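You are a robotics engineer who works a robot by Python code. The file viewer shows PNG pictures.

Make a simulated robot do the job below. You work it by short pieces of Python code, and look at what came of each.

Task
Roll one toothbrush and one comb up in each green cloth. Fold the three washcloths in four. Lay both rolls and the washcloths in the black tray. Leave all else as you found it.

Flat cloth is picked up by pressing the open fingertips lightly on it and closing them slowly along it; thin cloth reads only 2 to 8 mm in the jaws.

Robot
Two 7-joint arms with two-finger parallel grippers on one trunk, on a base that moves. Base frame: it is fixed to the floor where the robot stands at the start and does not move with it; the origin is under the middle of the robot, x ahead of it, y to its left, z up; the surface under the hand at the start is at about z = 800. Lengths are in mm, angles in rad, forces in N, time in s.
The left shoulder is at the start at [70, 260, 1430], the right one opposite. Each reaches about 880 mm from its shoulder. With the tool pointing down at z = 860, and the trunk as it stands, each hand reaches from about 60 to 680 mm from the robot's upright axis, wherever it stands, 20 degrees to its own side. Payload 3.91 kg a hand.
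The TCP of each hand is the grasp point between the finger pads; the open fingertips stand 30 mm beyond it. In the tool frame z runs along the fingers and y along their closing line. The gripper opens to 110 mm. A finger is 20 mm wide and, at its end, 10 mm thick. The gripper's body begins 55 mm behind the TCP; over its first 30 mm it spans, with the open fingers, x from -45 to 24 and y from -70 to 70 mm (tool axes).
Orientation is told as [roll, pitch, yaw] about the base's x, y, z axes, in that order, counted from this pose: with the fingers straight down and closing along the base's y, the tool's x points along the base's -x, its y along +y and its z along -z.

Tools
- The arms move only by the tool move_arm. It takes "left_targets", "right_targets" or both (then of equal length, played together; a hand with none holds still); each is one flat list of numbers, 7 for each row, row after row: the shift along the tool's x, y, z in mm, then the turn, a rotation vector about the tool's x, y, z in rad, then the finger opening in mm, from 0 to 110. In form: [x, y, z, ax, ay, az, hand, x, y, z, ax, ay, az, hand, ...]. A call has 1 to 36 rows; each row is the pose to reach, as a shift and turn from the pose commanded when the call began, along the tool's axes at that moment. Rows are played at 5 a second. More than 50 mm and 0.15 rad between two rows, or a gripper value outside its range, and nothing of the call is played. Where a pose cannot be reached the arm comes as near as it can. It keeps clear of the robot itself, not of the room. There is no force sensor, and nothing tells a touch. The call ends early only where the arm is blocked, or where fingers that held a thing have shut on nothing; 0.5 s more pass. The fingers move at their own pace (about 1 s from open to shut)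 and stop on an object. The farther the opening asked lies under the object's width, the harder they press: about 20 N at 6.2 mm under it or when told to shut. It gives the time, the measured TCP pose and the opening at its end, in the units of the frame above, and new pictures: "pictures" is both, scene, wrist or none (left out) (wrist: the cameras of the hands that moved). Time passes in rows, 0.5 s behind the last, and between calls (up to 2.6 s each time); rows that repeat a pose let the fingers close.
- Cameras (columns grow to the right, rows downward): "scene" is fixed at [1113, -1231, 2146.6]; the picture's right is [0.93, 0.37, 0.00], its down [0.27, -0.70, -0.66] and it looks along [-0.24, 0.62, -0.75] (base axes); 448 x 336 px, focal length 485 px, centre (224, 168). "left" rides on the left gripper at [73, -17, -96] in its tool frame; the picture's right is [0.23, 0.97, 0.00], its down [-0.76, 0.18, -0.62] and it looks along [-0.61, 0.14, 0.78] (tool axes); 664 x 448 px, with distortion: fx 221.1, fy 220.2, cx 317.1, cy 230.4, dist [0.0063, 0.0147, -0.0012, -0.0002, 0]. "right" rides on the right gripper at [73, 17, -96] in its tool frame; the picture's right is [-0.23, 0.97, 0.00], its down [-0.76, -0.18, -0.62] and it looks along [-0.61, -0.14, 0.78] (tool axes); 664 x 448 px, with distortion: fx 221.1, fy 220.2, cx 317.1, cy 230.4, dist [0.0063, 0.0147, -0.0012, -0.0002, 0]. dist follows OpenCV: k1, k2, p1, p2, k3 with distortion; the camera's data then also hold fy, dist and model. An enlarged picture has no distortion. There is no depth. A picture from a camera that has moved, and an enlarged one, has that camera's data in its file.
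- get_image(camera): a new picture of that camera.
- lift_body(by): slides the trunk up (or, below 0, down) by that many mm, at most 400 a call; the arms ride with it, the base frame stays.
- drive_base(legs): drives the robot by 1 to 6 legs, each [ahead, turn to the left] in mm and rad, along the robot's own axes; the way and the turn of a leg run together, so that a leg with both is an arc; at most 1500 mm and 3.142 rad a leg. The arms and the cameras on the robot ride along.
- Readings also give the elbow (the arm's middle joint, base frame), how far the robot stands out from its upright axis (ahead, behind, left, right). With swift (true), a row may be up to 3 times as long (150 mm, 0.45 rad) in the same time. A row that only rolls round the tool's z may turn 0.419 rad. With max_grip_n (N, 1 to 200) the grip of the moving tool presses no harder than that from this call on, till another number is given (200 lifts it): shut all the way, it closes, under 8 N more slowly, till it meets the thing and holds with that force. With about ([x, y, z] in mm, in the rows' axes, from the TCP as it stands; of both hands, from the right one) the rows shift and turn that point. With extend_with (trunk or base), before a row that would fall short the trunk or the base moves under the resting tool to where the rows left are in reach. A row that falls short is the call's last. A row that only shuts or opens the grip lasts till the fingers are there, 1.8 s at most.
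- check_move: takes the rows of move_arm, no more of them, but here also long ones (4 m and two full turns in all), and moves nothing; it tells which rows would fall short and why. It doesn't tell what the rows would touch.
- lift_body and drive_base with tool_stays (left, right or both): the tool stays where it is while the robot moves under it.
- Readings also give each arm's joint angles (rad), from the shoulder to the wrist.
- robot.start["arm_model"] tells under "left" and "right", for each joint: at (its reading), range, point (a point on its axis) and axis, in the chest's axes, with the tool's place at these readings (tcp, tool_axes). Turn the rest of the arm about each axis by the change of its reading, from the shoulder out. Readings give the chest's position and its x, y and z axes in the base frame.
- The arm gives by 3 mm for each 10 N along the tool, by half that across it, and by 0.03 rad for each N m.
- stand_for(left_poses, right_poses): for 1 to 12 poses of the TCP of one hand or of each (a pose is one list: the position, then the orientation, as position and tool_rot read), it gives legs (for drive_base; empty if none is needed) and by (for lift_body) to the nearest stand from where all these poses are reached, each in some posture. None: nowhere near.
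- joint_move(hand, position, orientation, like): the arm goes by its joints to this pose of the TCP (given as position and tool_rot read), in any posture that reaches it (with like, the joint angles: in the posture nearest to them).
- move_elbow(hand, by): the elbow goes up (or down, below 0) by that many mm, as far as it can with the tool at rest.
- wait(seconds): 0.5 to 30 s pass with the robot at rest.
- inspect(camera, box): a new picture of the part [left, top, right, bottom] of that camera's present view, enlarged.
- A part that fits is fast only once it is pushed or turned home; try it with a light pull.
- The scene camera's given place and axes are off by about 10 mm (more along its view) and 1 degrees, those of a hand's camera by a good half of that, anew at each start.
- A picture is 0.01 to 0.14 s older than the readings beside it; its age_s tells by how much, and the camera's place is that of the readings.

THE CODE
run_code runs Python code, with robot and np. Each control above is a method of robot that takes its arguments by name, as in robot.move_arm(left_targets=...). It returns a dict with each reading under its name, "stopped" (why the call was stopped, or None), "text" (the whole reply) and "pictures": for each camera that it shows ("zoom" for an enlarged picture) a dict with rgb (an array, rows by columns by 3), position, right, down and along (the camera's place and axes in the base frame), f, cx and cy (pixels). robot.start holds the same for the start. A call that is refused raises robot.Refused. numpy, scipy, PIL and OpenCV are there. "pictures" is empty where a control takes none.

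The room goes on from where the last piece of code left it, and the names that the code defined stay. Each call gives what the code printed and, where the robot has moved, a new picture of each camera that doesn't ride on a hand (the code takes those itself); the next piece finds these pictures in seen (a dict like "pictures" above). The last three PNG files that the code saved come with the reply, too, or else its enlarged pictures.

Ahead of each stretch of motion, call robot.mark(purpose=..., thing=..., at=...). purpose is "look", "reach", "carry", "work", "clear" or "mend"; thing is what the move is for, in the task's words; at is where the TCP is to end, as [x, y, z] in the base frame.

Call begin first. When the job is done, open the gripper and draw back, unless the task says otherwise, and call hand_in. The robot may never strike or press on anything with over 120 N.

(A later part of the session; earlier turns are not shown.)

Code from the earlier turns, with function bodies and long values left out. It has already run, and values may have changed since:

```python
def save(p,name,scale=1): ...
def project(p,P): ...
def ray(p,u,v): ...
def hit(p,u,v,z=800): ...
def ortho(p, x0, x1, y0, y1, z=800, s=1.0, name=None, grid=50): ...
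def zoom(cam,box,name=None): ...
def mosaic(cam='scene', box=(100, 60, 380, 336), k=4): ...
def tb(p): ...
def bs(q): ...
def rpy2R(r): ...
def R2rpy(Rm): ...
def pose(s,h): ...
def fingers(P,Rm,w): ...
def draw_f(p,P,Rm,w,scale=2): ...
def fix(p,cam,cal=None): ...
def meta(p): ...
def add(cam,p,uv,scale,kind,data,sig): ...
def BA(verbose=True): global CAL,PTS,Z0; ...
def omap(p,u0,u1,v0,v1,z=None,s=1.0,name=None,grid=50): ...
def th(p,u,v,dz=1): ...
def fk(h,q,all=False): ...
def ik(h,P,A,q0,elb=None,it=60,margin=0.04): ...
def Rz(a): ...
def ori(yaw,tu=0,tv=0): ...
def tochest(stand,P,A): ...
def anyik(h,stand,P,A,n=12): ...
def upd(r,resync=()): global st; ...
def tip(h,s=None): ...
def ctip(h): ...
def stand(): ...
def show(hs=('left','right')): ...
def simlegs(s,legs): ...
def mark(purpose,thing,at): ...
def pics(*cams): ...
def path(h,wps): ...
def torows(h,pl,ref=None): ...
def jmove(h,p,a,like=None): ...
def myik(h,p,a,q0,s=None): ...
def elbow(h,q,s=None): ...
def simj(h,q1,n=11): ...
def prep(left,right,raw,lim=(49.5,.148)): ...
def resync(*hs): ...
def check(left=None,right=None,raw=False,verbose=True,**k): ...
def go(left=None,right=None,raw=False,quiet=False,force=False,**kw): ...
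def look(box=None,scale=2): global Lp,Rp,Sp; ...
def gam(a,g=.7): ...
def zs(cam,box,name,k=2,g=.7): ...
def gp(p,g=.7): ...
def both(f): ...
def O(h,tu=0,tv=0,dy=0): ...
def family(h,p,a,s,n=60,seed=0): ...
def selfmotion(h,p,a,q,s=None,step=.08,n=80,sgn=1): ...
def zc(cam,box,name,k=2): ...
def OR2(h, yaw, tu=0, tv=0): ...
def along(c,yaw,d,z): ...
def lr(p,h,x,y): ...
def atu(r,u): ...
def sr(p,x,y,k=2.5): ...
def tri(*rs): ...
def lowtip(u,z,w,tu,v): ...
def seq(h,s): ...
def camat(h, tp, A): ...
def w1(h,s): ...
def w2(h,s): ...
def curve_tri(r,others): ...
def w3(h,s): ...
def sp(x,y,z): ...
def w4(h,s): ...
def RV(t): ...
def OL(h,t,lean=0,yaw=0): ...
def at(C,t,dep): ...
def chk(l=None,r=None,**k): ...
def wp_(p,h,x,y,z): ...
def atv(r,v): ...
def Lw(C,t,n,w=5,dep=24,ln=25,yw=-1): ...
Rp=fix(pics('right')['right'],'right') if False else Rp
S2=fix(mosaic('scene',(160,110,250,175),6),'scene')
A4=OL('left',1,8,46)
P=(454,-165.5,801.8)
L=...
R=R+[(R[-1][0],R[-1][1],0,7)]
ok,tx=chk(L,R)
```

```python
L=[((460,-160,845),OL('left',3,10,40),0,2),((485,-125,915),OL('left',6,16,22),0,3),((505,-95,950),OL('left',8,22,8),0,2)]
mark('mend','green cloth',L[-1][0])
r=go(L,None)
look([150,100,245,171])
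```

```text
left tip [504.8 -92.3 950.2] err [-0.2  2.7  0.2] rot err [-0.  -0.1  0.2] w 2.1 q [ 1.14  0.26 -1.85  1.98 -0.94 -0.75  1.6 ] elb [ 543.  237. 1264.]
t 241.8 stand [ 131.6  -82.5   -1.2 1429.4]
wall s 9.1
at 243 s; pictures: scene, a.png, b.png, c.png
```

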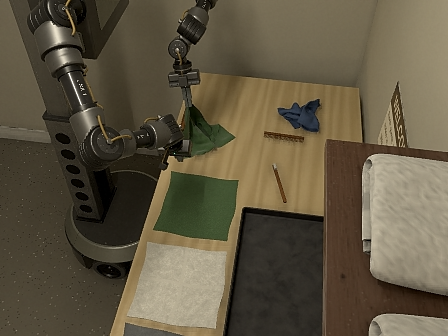

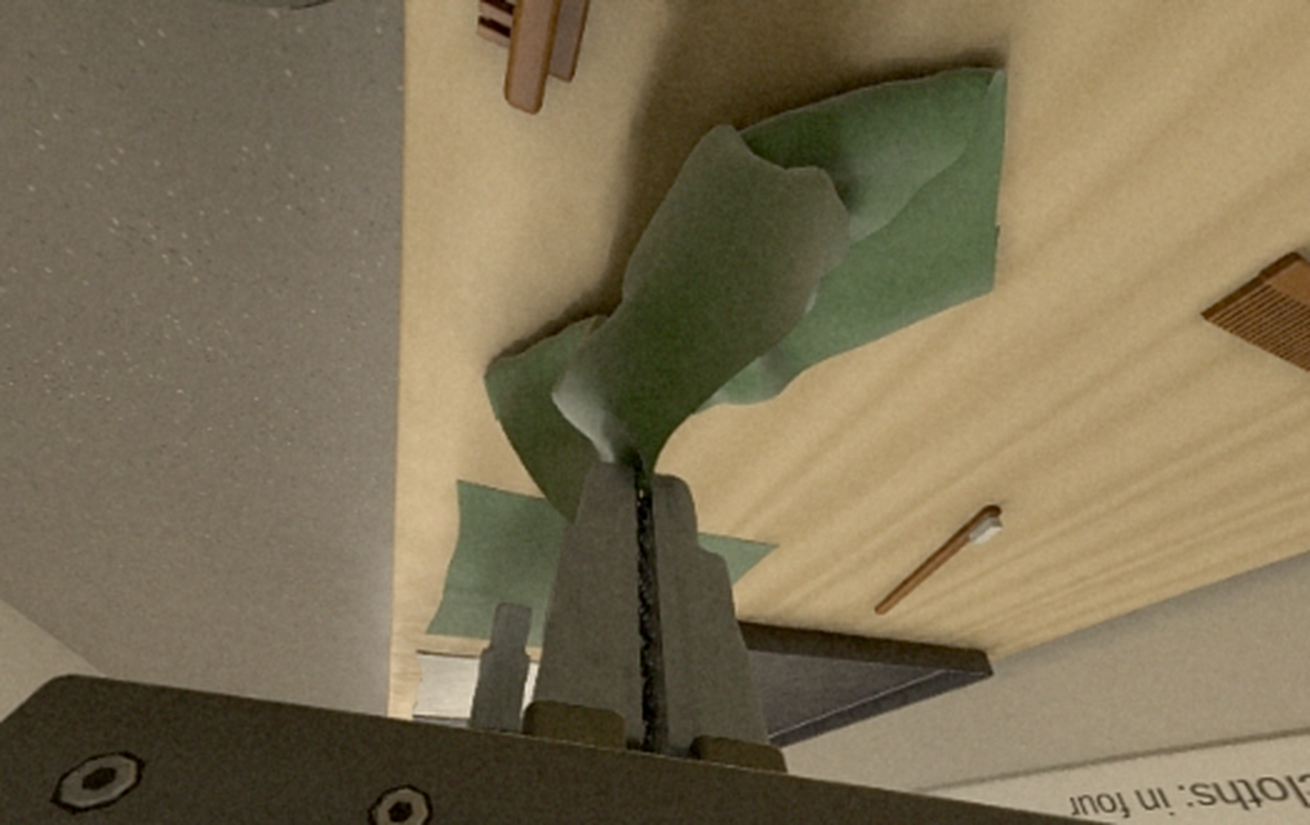

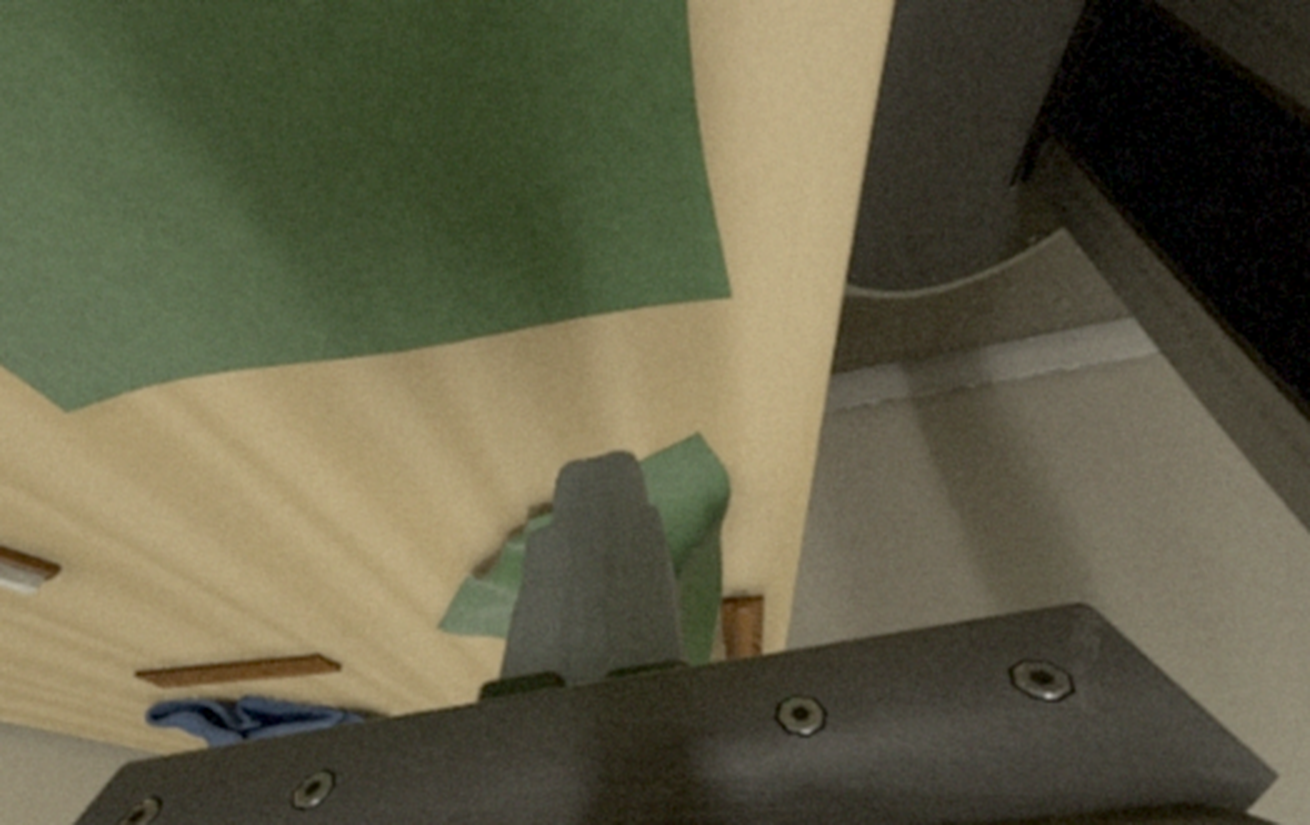

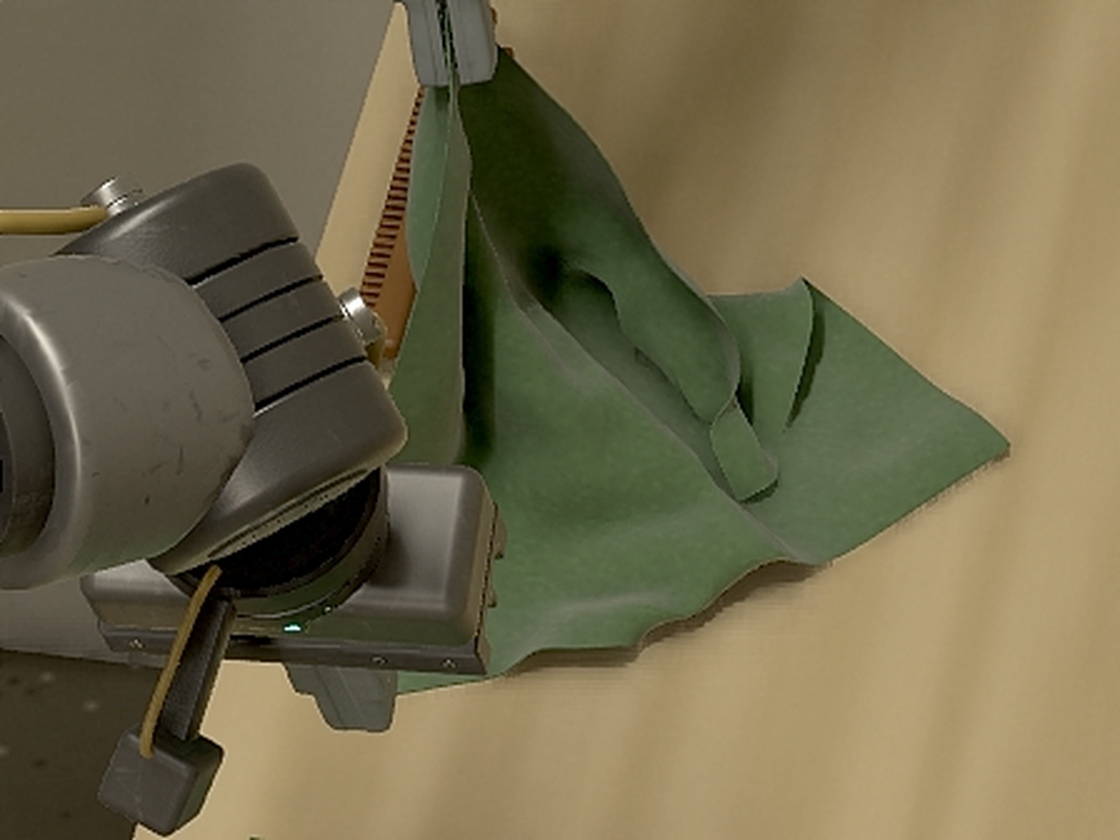

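```python
print(wp_(Rp,'right',699,433,801),wp_(Rp,'right',730,485,805))
AP=OL('right',2,16,0)
R=[((516,-235,840),OL('right',3,18,0),0,3),((516,-201,812),AP,0,2),((516,-200,802),AP,0,1),((516,-200,802),AP,0,1),((448,-203,802),AP,0,4),((446,-206,822),OL('right',6,16,0),10,1),((420,-218,842),OL('right',28,14,0),36,3),((392,-222,818),OL('right',54,10,0),46,4)]
mark('mend','green cloth',(448,-203,802))
r=go(None,R)
look([140,105,235,176])
```

```text
[ 485.4 -230.4  801. ] [ 473.9 -196.7  805. ]
right tip [ 390.4 -222.5  819.1] err [-1.6 -0.5  1.1] rot err [-0.2  0.3 -0.2] w 46.0 q [-0.03  0.48 -1.72  1.65  1.26 -0.45 -1.02] elb [ 179. -489. 1080.]
t 246.9 stand [ 131.3  -81.8   -1.2 1430.4]
wall s 12.1
at 247 s; pictures: scene, a.png, b.png, c.png
```

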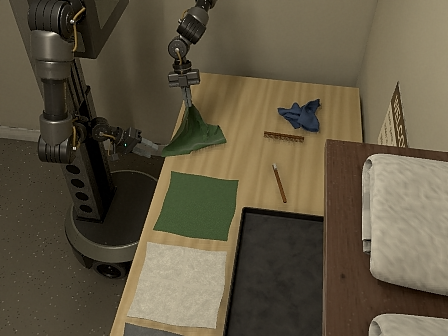

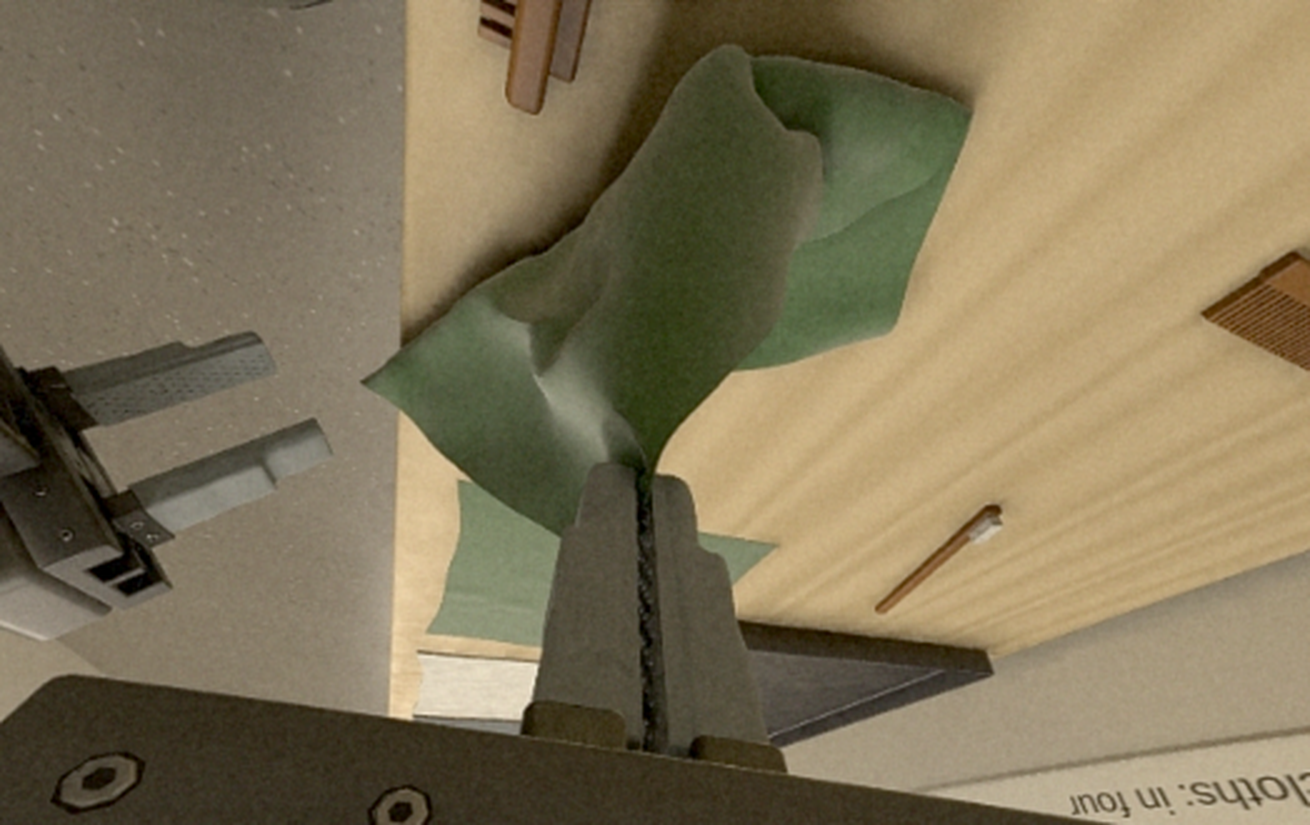

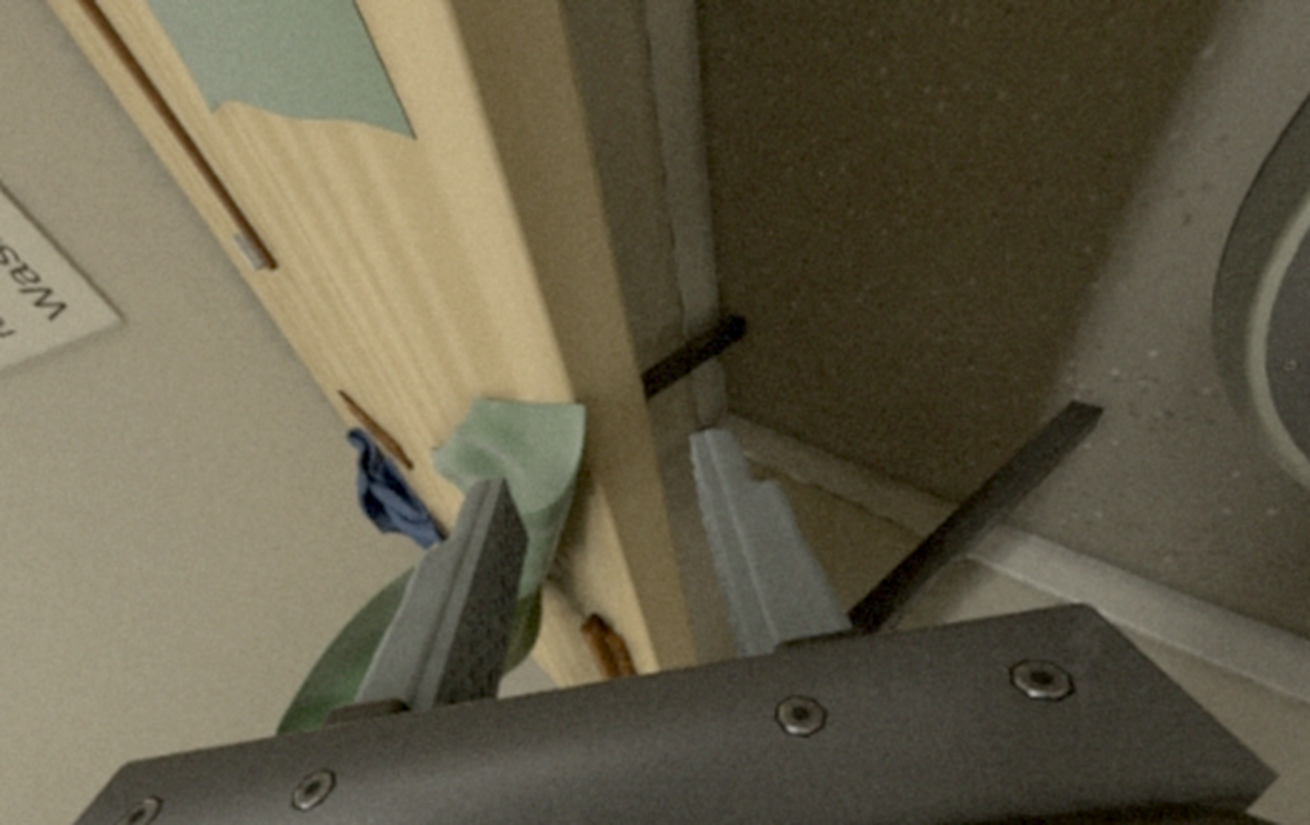

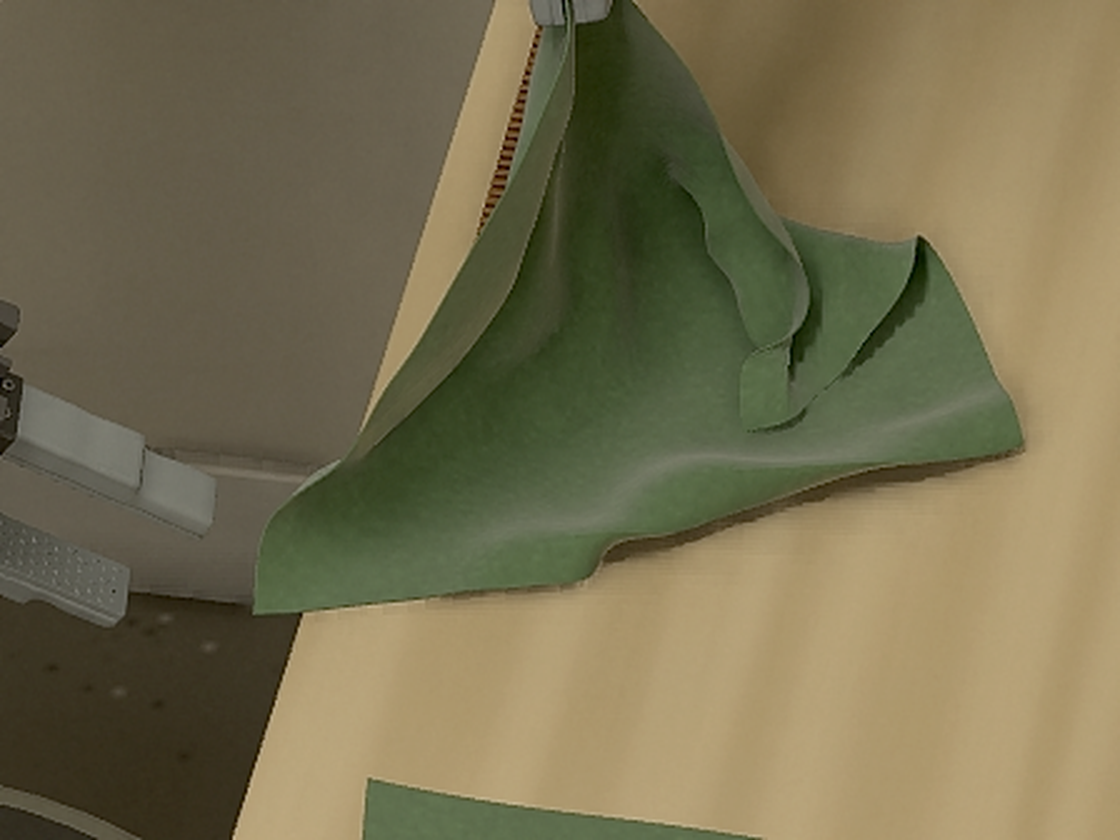

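```python
print(tri(lr(Rp,'right',585,405),sr(Sp,254,614)),tri(lr(Lp,'left',362,381),sr(Sp,265,525)))
def egrip(h,v,lean=0,tl=55,dz=0,du=0):
    A=OL(h,tl,lean); f=lambda u,z,w:(lowtip(u+du,z+dz,w,tl,v),A,w)
    return [f(408,782,34)+(2,),f(431,782,30)+(2,),f(430,787,26)+(1,),f(428.5,791,18)+(1,),f(428.5,795,8)+(1,),f(429.5,798,0)+(1,),f(429.5,798,0)+(1,)]
mark('reach','green cloth',(430,-218,800))
r=go(None,egrip('right',-218,8,dz=3),max_grip_n=15)
look([140,105,235,176])
```

```text
(array([ 418.8, -228.5,  802.2]), [0.3, 0.3]) (array([ 418.7, -203.7,  817.4]), [0.7, 0.7])
right tip [ 428.3 -218.7  802.1] err [-1.2 -0.7  1.1] rot err [-0.   0.1  0.1] w 1.8 q [-0.02  0.43 -1.59  1.55  1.16 -0.44 -0.99] elb [ 184. -473. 1072.]
t 249.0 stand [ 131.5  -82.    -1.2 1429.2]
wall s 6.4
at 249 s; pictures: scene, a.png, b.png, c.png
```

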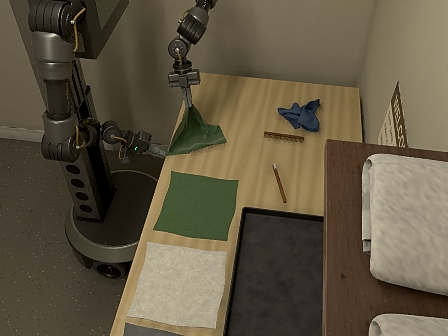

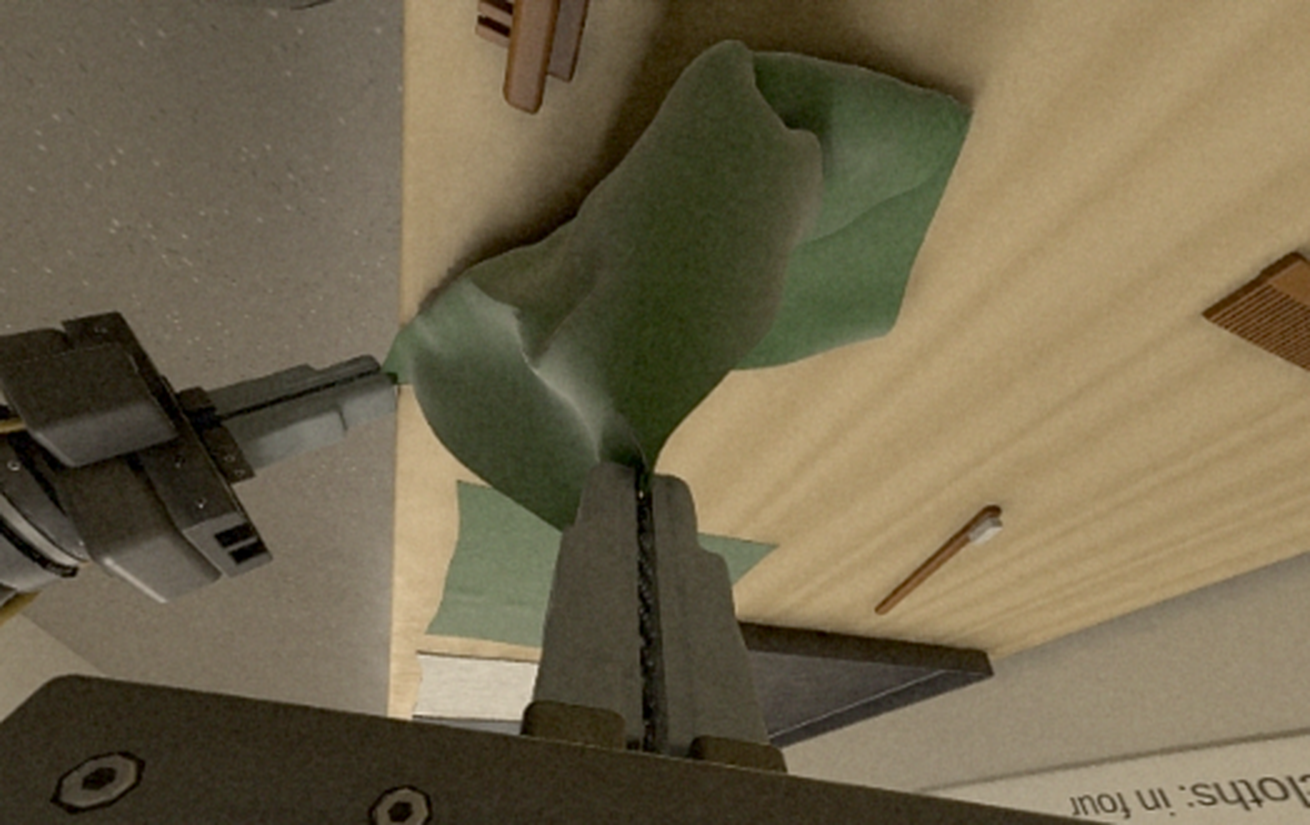

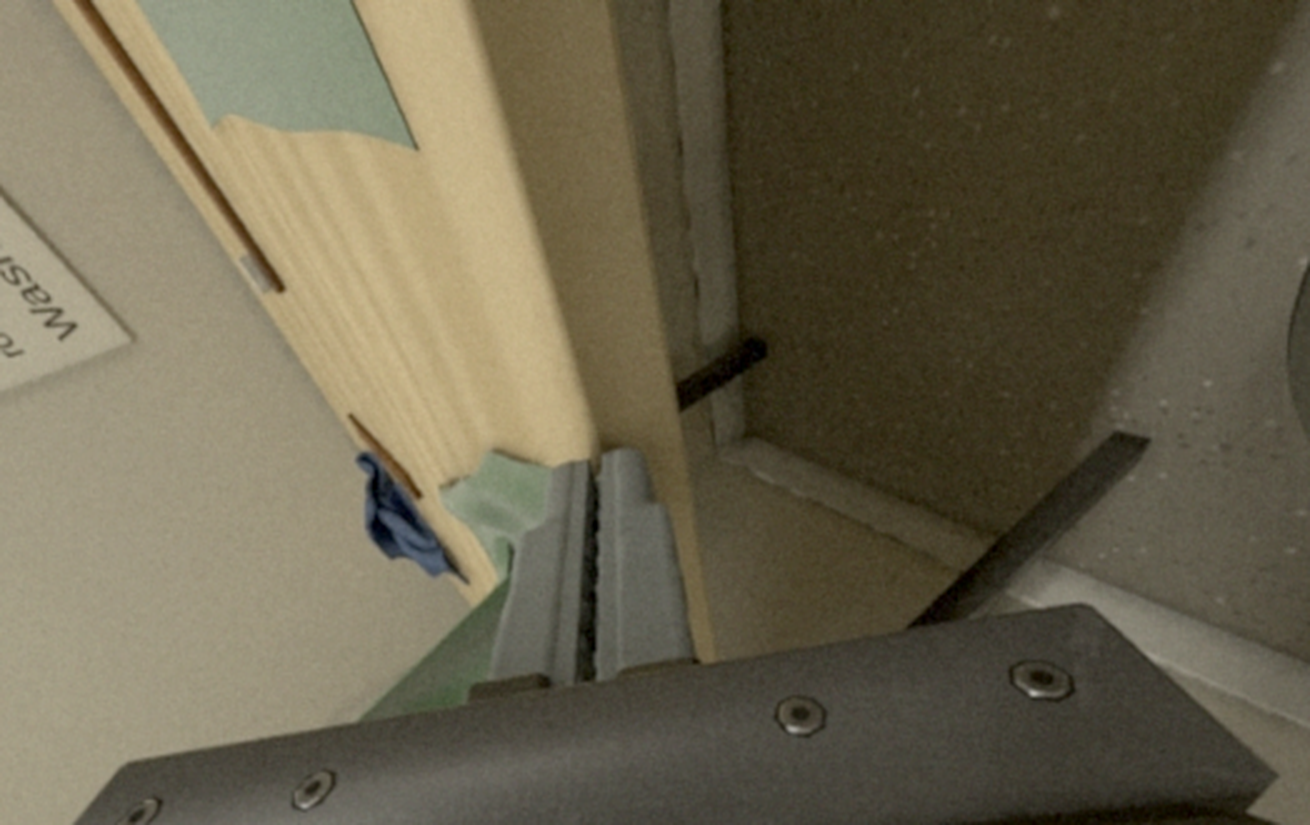

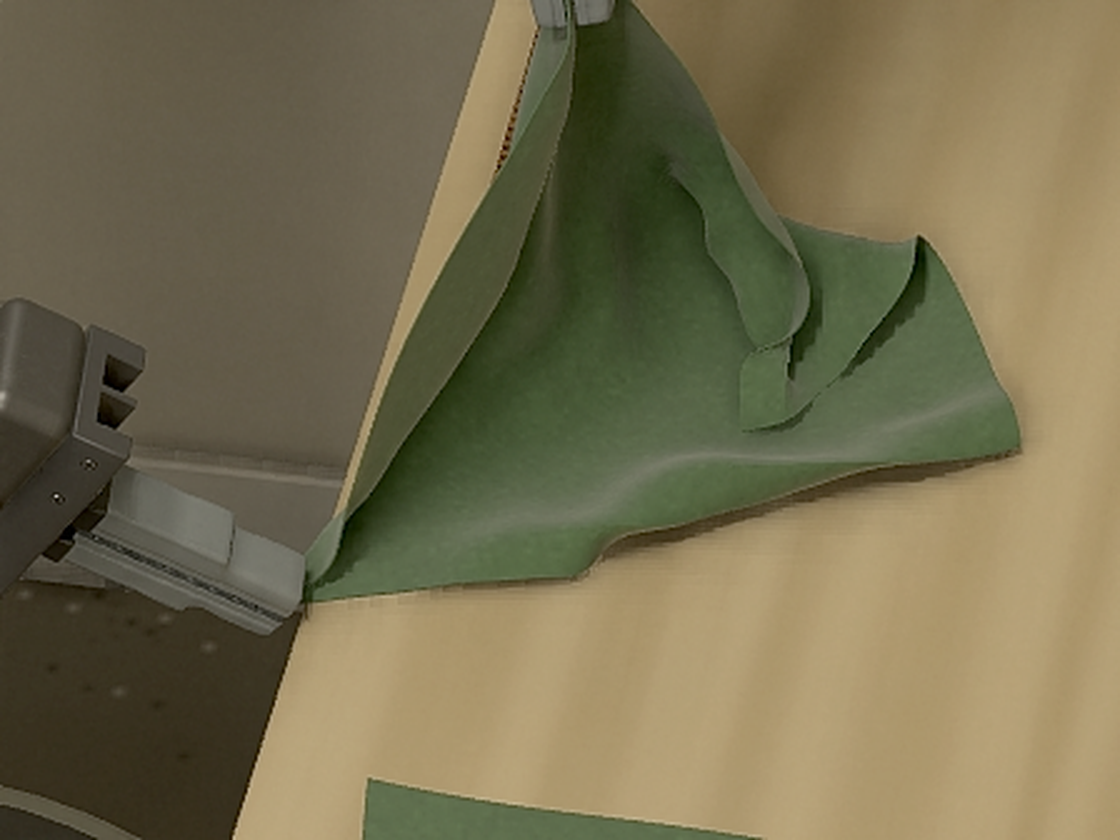

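```python
L=[((515,-75,985),OL('left',14,22,5),0,3),((525,-20,1070),OL('left',24,20,0),0,3),((515,30,1105),OL('left',28,16,0),0,2),((480,120,1105),OL('left',28,10,0),0,3)]
R=[((460,-235,880),OL('right',46,12,0),0,3),((515,-228,1020),OL('right',34,16,0),0,3),((515,-185,1100),OL('right',28,16,0),0,2),((480,-96,1105),OL('right',28,14,0),0,3)]
ok,tx=chk(L,R); print(tx)
if ok:
    mark('mend','green cloth',L[-1][0])
    r=go(L,R)
    look([130,20,290,160])
```

```text
13 rows: left hand would fall short: row 9, 10, 11, 12, 13 (row 9: joint 4 at its end (1 is at the shoulder); short by 8.0 mm and 0.017 rad; the last pose is in reach with the trunk moved by -400.0 mm; with extend_with the robot looks for a place from which the rows are in reach)
right hand would fall short: row 10, 13 (row 10: joint 3, 4 at its end (1 is at the shoulder); short by 25.0 mm and 0.017 rad; the last pose is in reach with the trunk moved by -250.0 mm; with extend_with the robot looks for a place from which the rows are in reach)
at 249 s; pictures: scene
```

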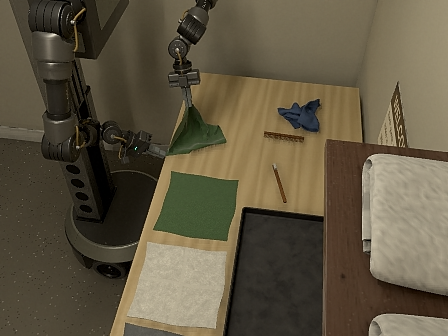

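```python
for tl,ln in [(0,25),(-15,25),(-25,25),(-10,35),(-25,15)]:
    L=[((520,-75,985),OL('left',8,22,5),0,3),((545,-20,1060),OL('left',(tl+8)/2,ln,0),0,3),((540,30,1092),OL('left',tl,ln,0),0,2),((500,120,1092),OL('left',tl,ln,0),0,3),((450,120,1085),OL('left',tl,ln,0),0,2),((450,120,1055),OL('left',tl,ln,0),0,2),((600,120,970),OL('left',0,ln,0),0,4),((680,120,815),OL('left',10,ln,0),0,4)]
    R=[((470,-235,880),OL('right',40,14,0),0,3),((535,-228,1010),OL('right',(tl+30)/2,ln,0),0,3),((540,-185,1088),OL('right',tl,ln,0),0,2),((500,-96,1092),OL('right',tl,ln,0),0,3),((450,-96,1085),OL('right',tl,ln,0),0,2),((450,-96,1055),OL('right',tl,ln,0),0,2),((600,-96,970),OL('right',0,ln,0),0,4),((680,-96,815),OL('right',10,ln,0),0,4)]
    print(tl,ln,chk(L,R))
```

```text
0 25 (True, '27 rows: every row is in reach')
-15 25 (True, '29 rows: every row is in reach')
-25 25 (True, '31 rows: every row is in reach')
-10 35 (True, '28 rows: every row is in reach')
-25 15 (True, '30 rows: every row is in reach')
at 249 s; pictures: scene
```

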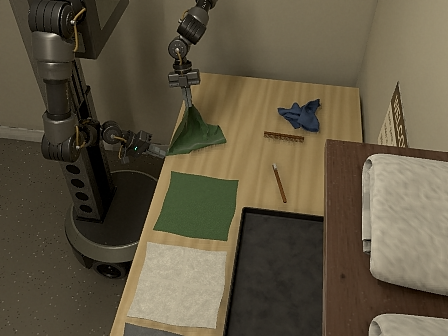

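```python
tl=-12
L=[((520,-75,985),OL('left',5,20,5),0,3),((545,-20,1060),OL('left',-4,16,0),0,4),((535,40,1095),OL('left',tl,14,0),0,3)]
R=[((470,-235,880),OL('right',40,14,0),0,3),((535,-228,1010),OL('right',10,20,0),0,4),((535,-176,1095),OL('right',tl,22,0),0,3)]
mark('mend','green cloth',L[-1][0])
r=go(L,R)
look([130,40,290,160])
```

```text
left tip [ 535.1   43.  1094.8] err [ 0.1  3.  -0.2] rot err [-0.2  0.1 -0. ] w 2.1 q [ 1.52  0.56 -1.7   2.06 -1.21  0.11  1.54] elb [ 547.  345. 1409.]
right tip [ 535.2 -175.4 1094.7] err [ 0.2  0.6 -0.3] rot err [ 0.   0.4 -0.1] w 1.8 q [ 1.39  0.52 -1.54  2.   -1.22  0.09  1.48] elb [ 530. -513. 1368.]
t 252.8 stand [ 131.6  -82.7   -1.2 1428.9]
wall s 10.0
at 254 s; pictures: scene, a.png, b.png, c.png
```

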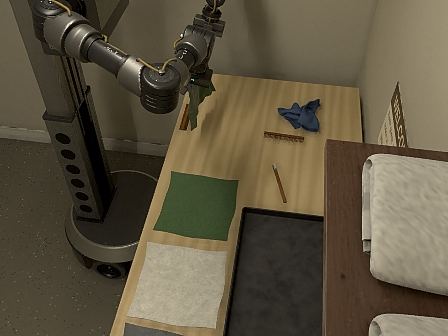

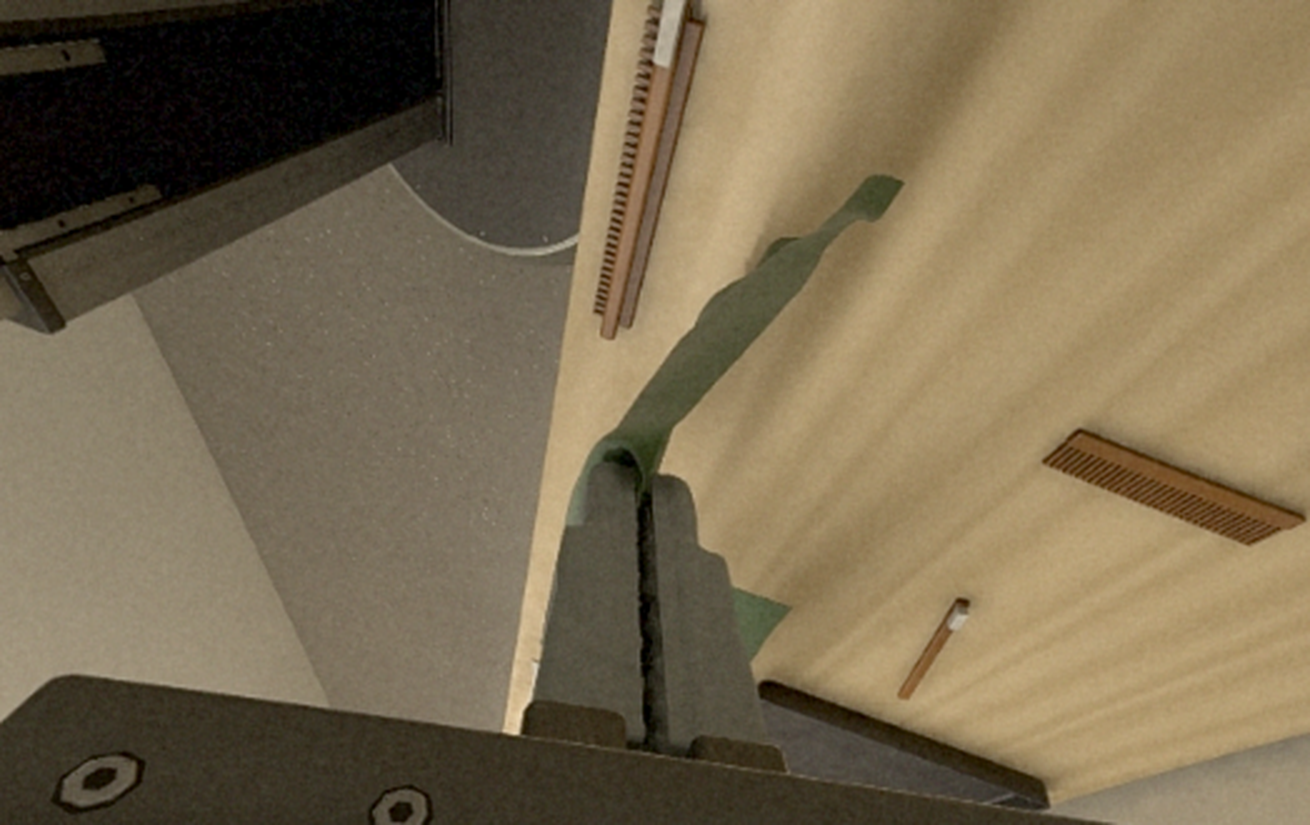

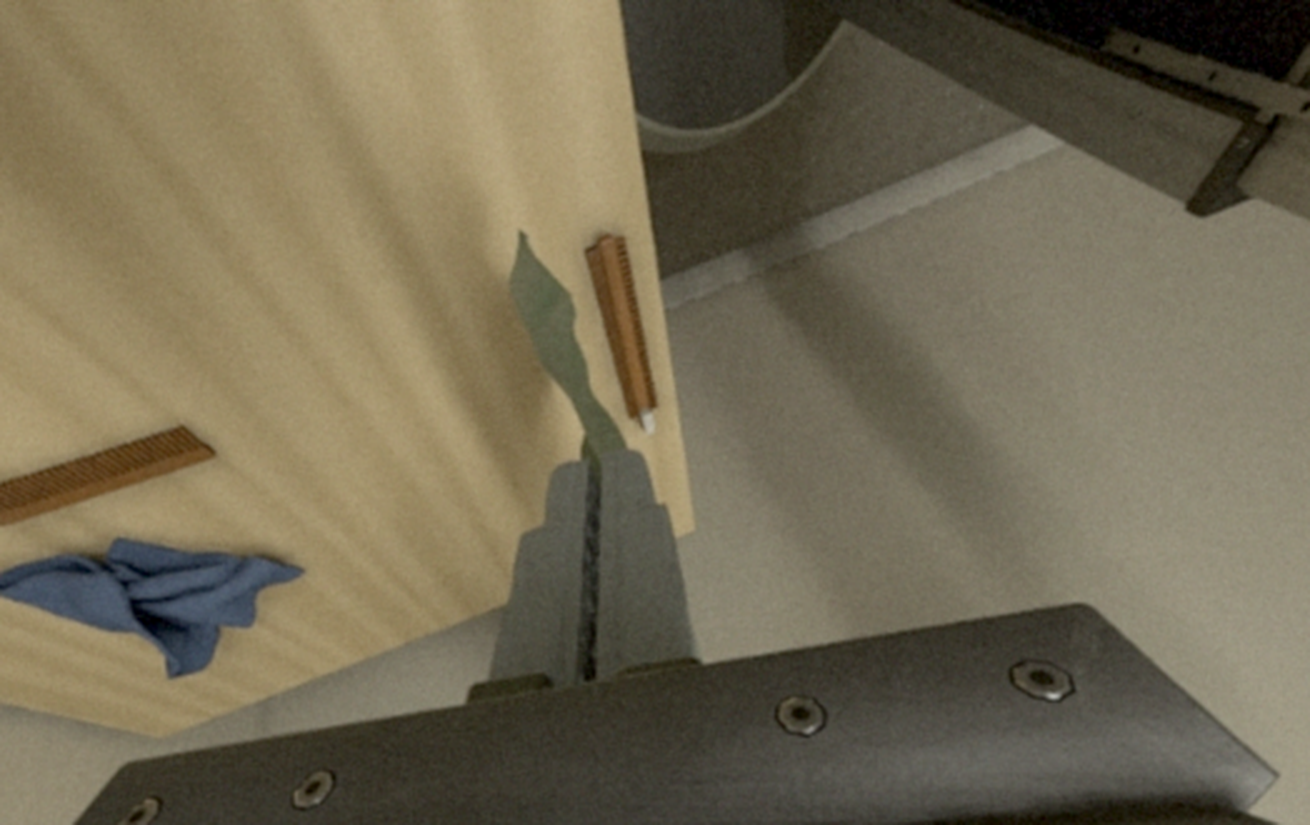

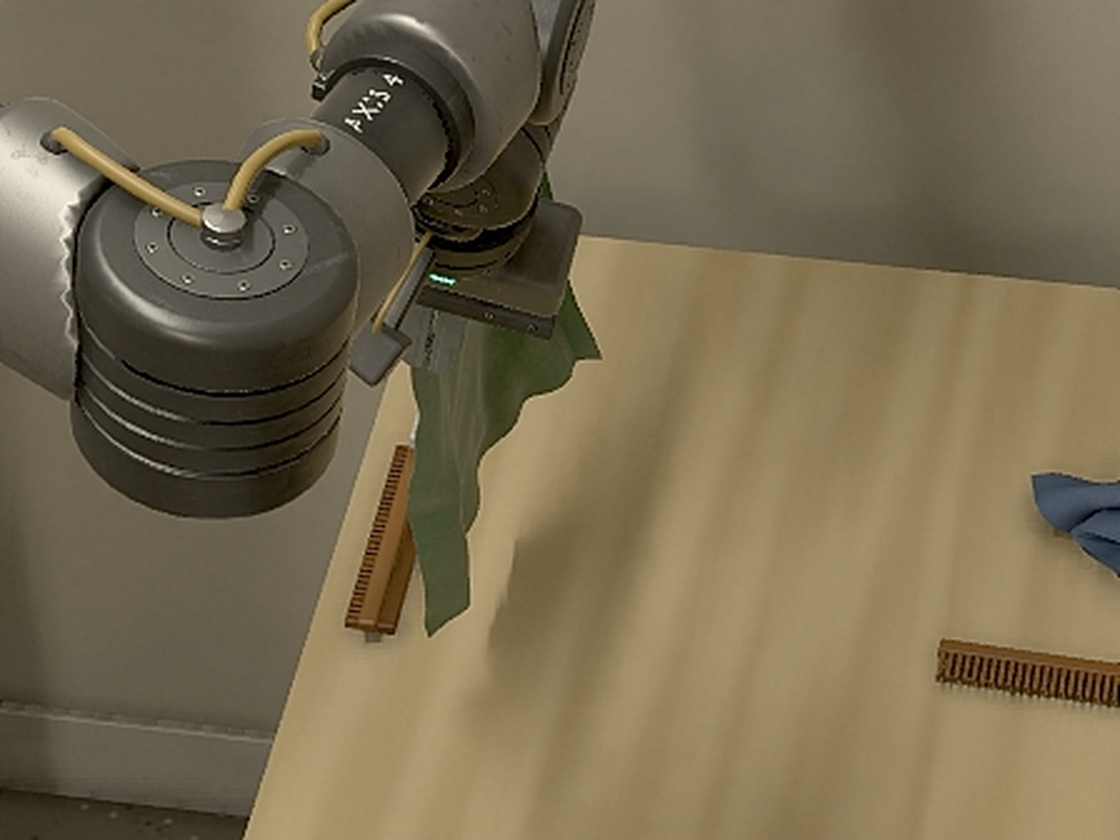

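```python
print('BR',tri(lr(Rp,'right',522,232),sr(Sp,431,637)),tri(lr(Rp,'right',510,285),sr(Sp,470,605)))
print('BL',tri(lr(Lp,'left',903,182),sr(Sp,600,358)),tri(lr(Lp,'left',880,176),sr(Sp,600,358)),tri(lr(Lp,'left',880,220),sr(Sp,572,375)))
zs('scene',[178,78,228,138],'a.png',2,0.6)
zs('left',[300,50,450,200],'b.png',2,0.6)
zs('right',[240,70,360,200],'c.png',2,0.6)
```

```text
BR (array([ 519.7, -121.6,  852.6]), [2.9, 2.9]) (array([ 537.7, -101.8,  861.3]), [2.4, 2.4])
BL (array([585.8,  78.4, 896.6]), [5.5, 5.5]) (array([581.1,  78.5, 894.9]), [0.8, 0.8]) (array([578.4,  62.7, 896.9]), [12.1, 12.1])
at 254 s; pictures: a.png, b.png, c.png
```

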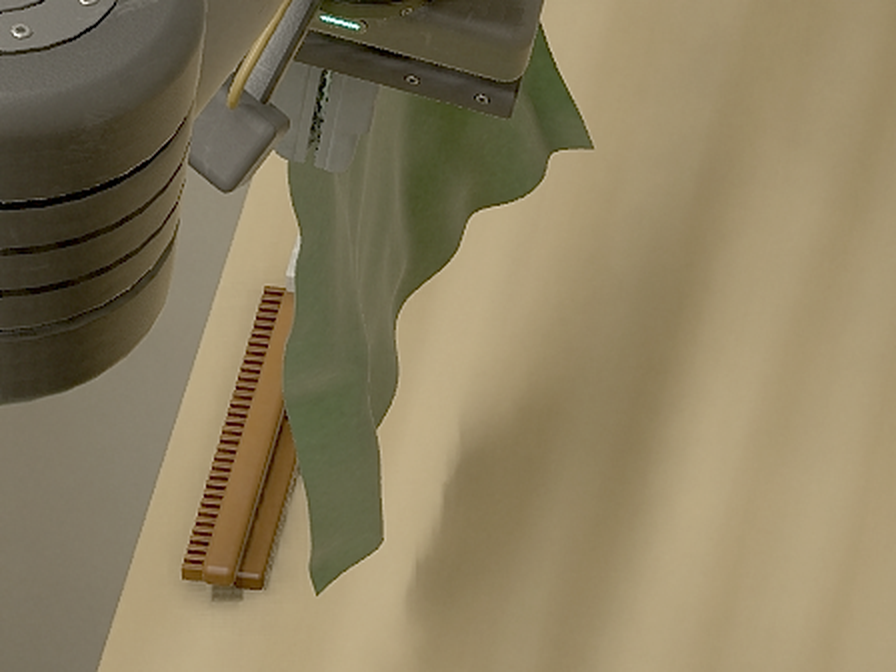

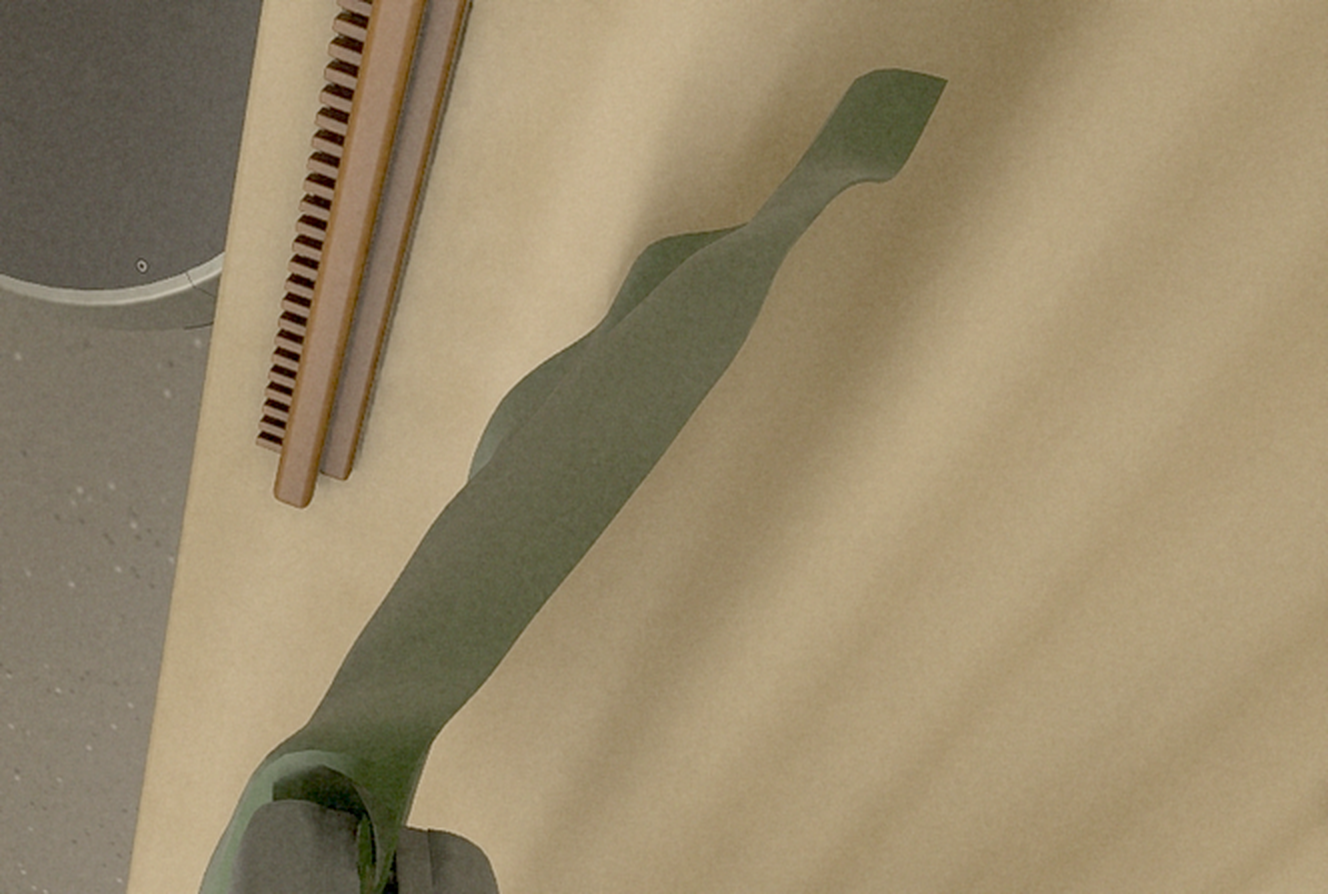

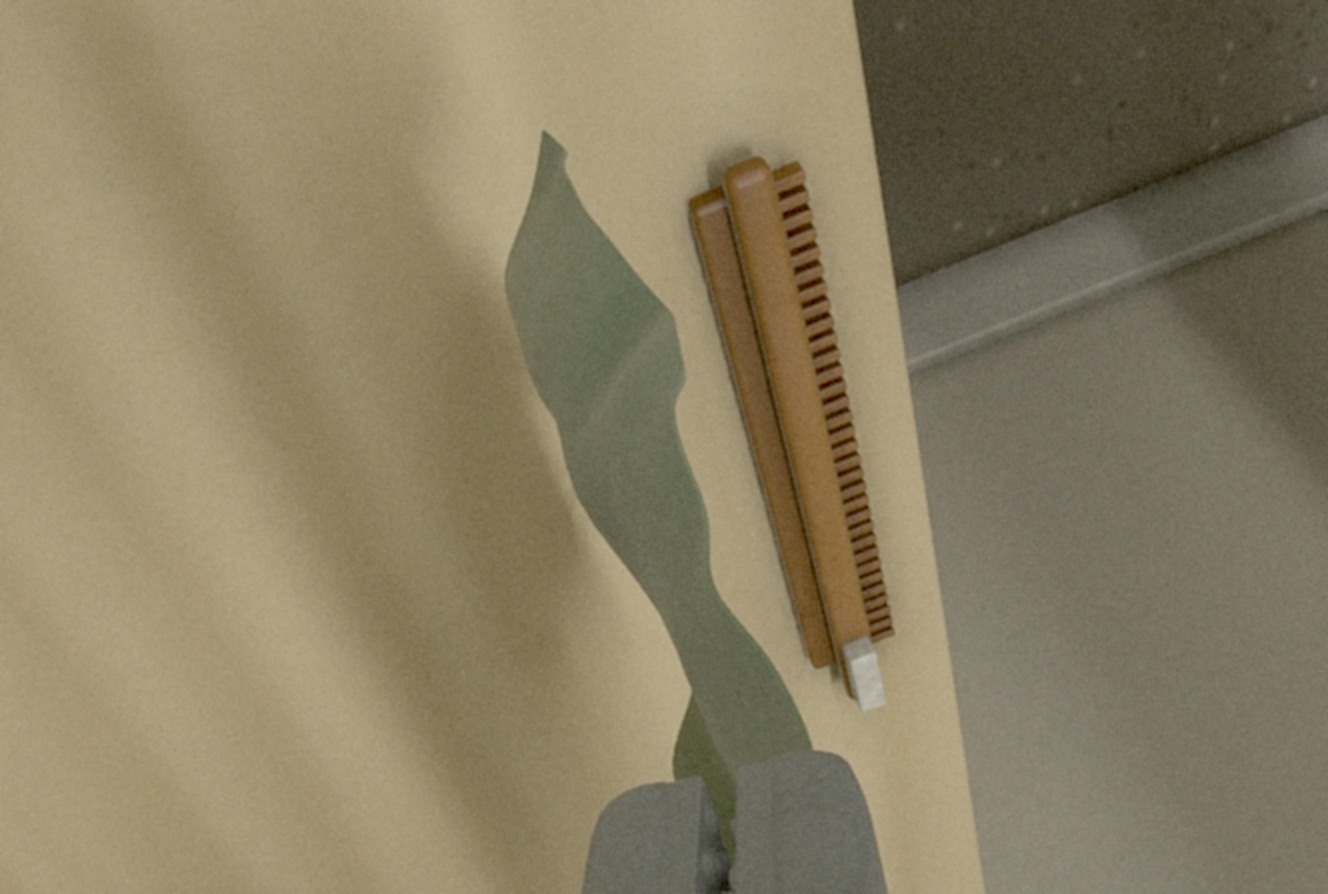

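```python
vl,vr=96,-124
def dr(h,s):
    v=vl if s>0 else vr; ln=18 if s>0 else 14
    return [((470,v-20,1092),OL(h,-16,ln),0,3),((408,v,1082),OL(h,-22,ln),0,3),((406,v,1035),OL(h,-20,ln),0,2)]
def dr2(h,s):
    v=vl if s>0 else vr; ln=22 if s>0 else 14
    return [((480,v,1022),OL(h,-16,ln),0,2),((570,v,975),OL(h,-12,ln),0,3),((630,v,900),OL(h,-8,ln),0,3),((650,v,835),OL(h,-5,ln),0,2)]
a,b=both(dr),both(dr2)
ok,tx=chk(a[0]+b[0],a[1]+b[1]); print(tx)
mark('work','green cloth',(650,vl,835))
r=go(*a)
look([130,40,290,160])
```

```text
18 rows: every row is in reach
left tip [ 405.8   97.8 1035.1] err [-0.2  1.8  0.1] rot err [-0.   0.1  0.2] w 2.1 q [ 1.3   0.79 -1.78  2.33 -1.1  -0.06  1.53] elb [ 487.  419. 1347.]
right tip [ 406.1 -123.8 1036.5] err [0.1 0.2 1.5] rot err [ 0.  0. -0.] w 1.8 q [ 1.33  0.27 -1.76  2.15 -1.15 -0.07  1.84] elb [ 555. -422. 1335.]
t 257.2 stand [ 131.5  -82.2   -1.2 1429.9]
wall s 8.4
at 259 s; pictures: scene, a.png, b.png, c.png
```

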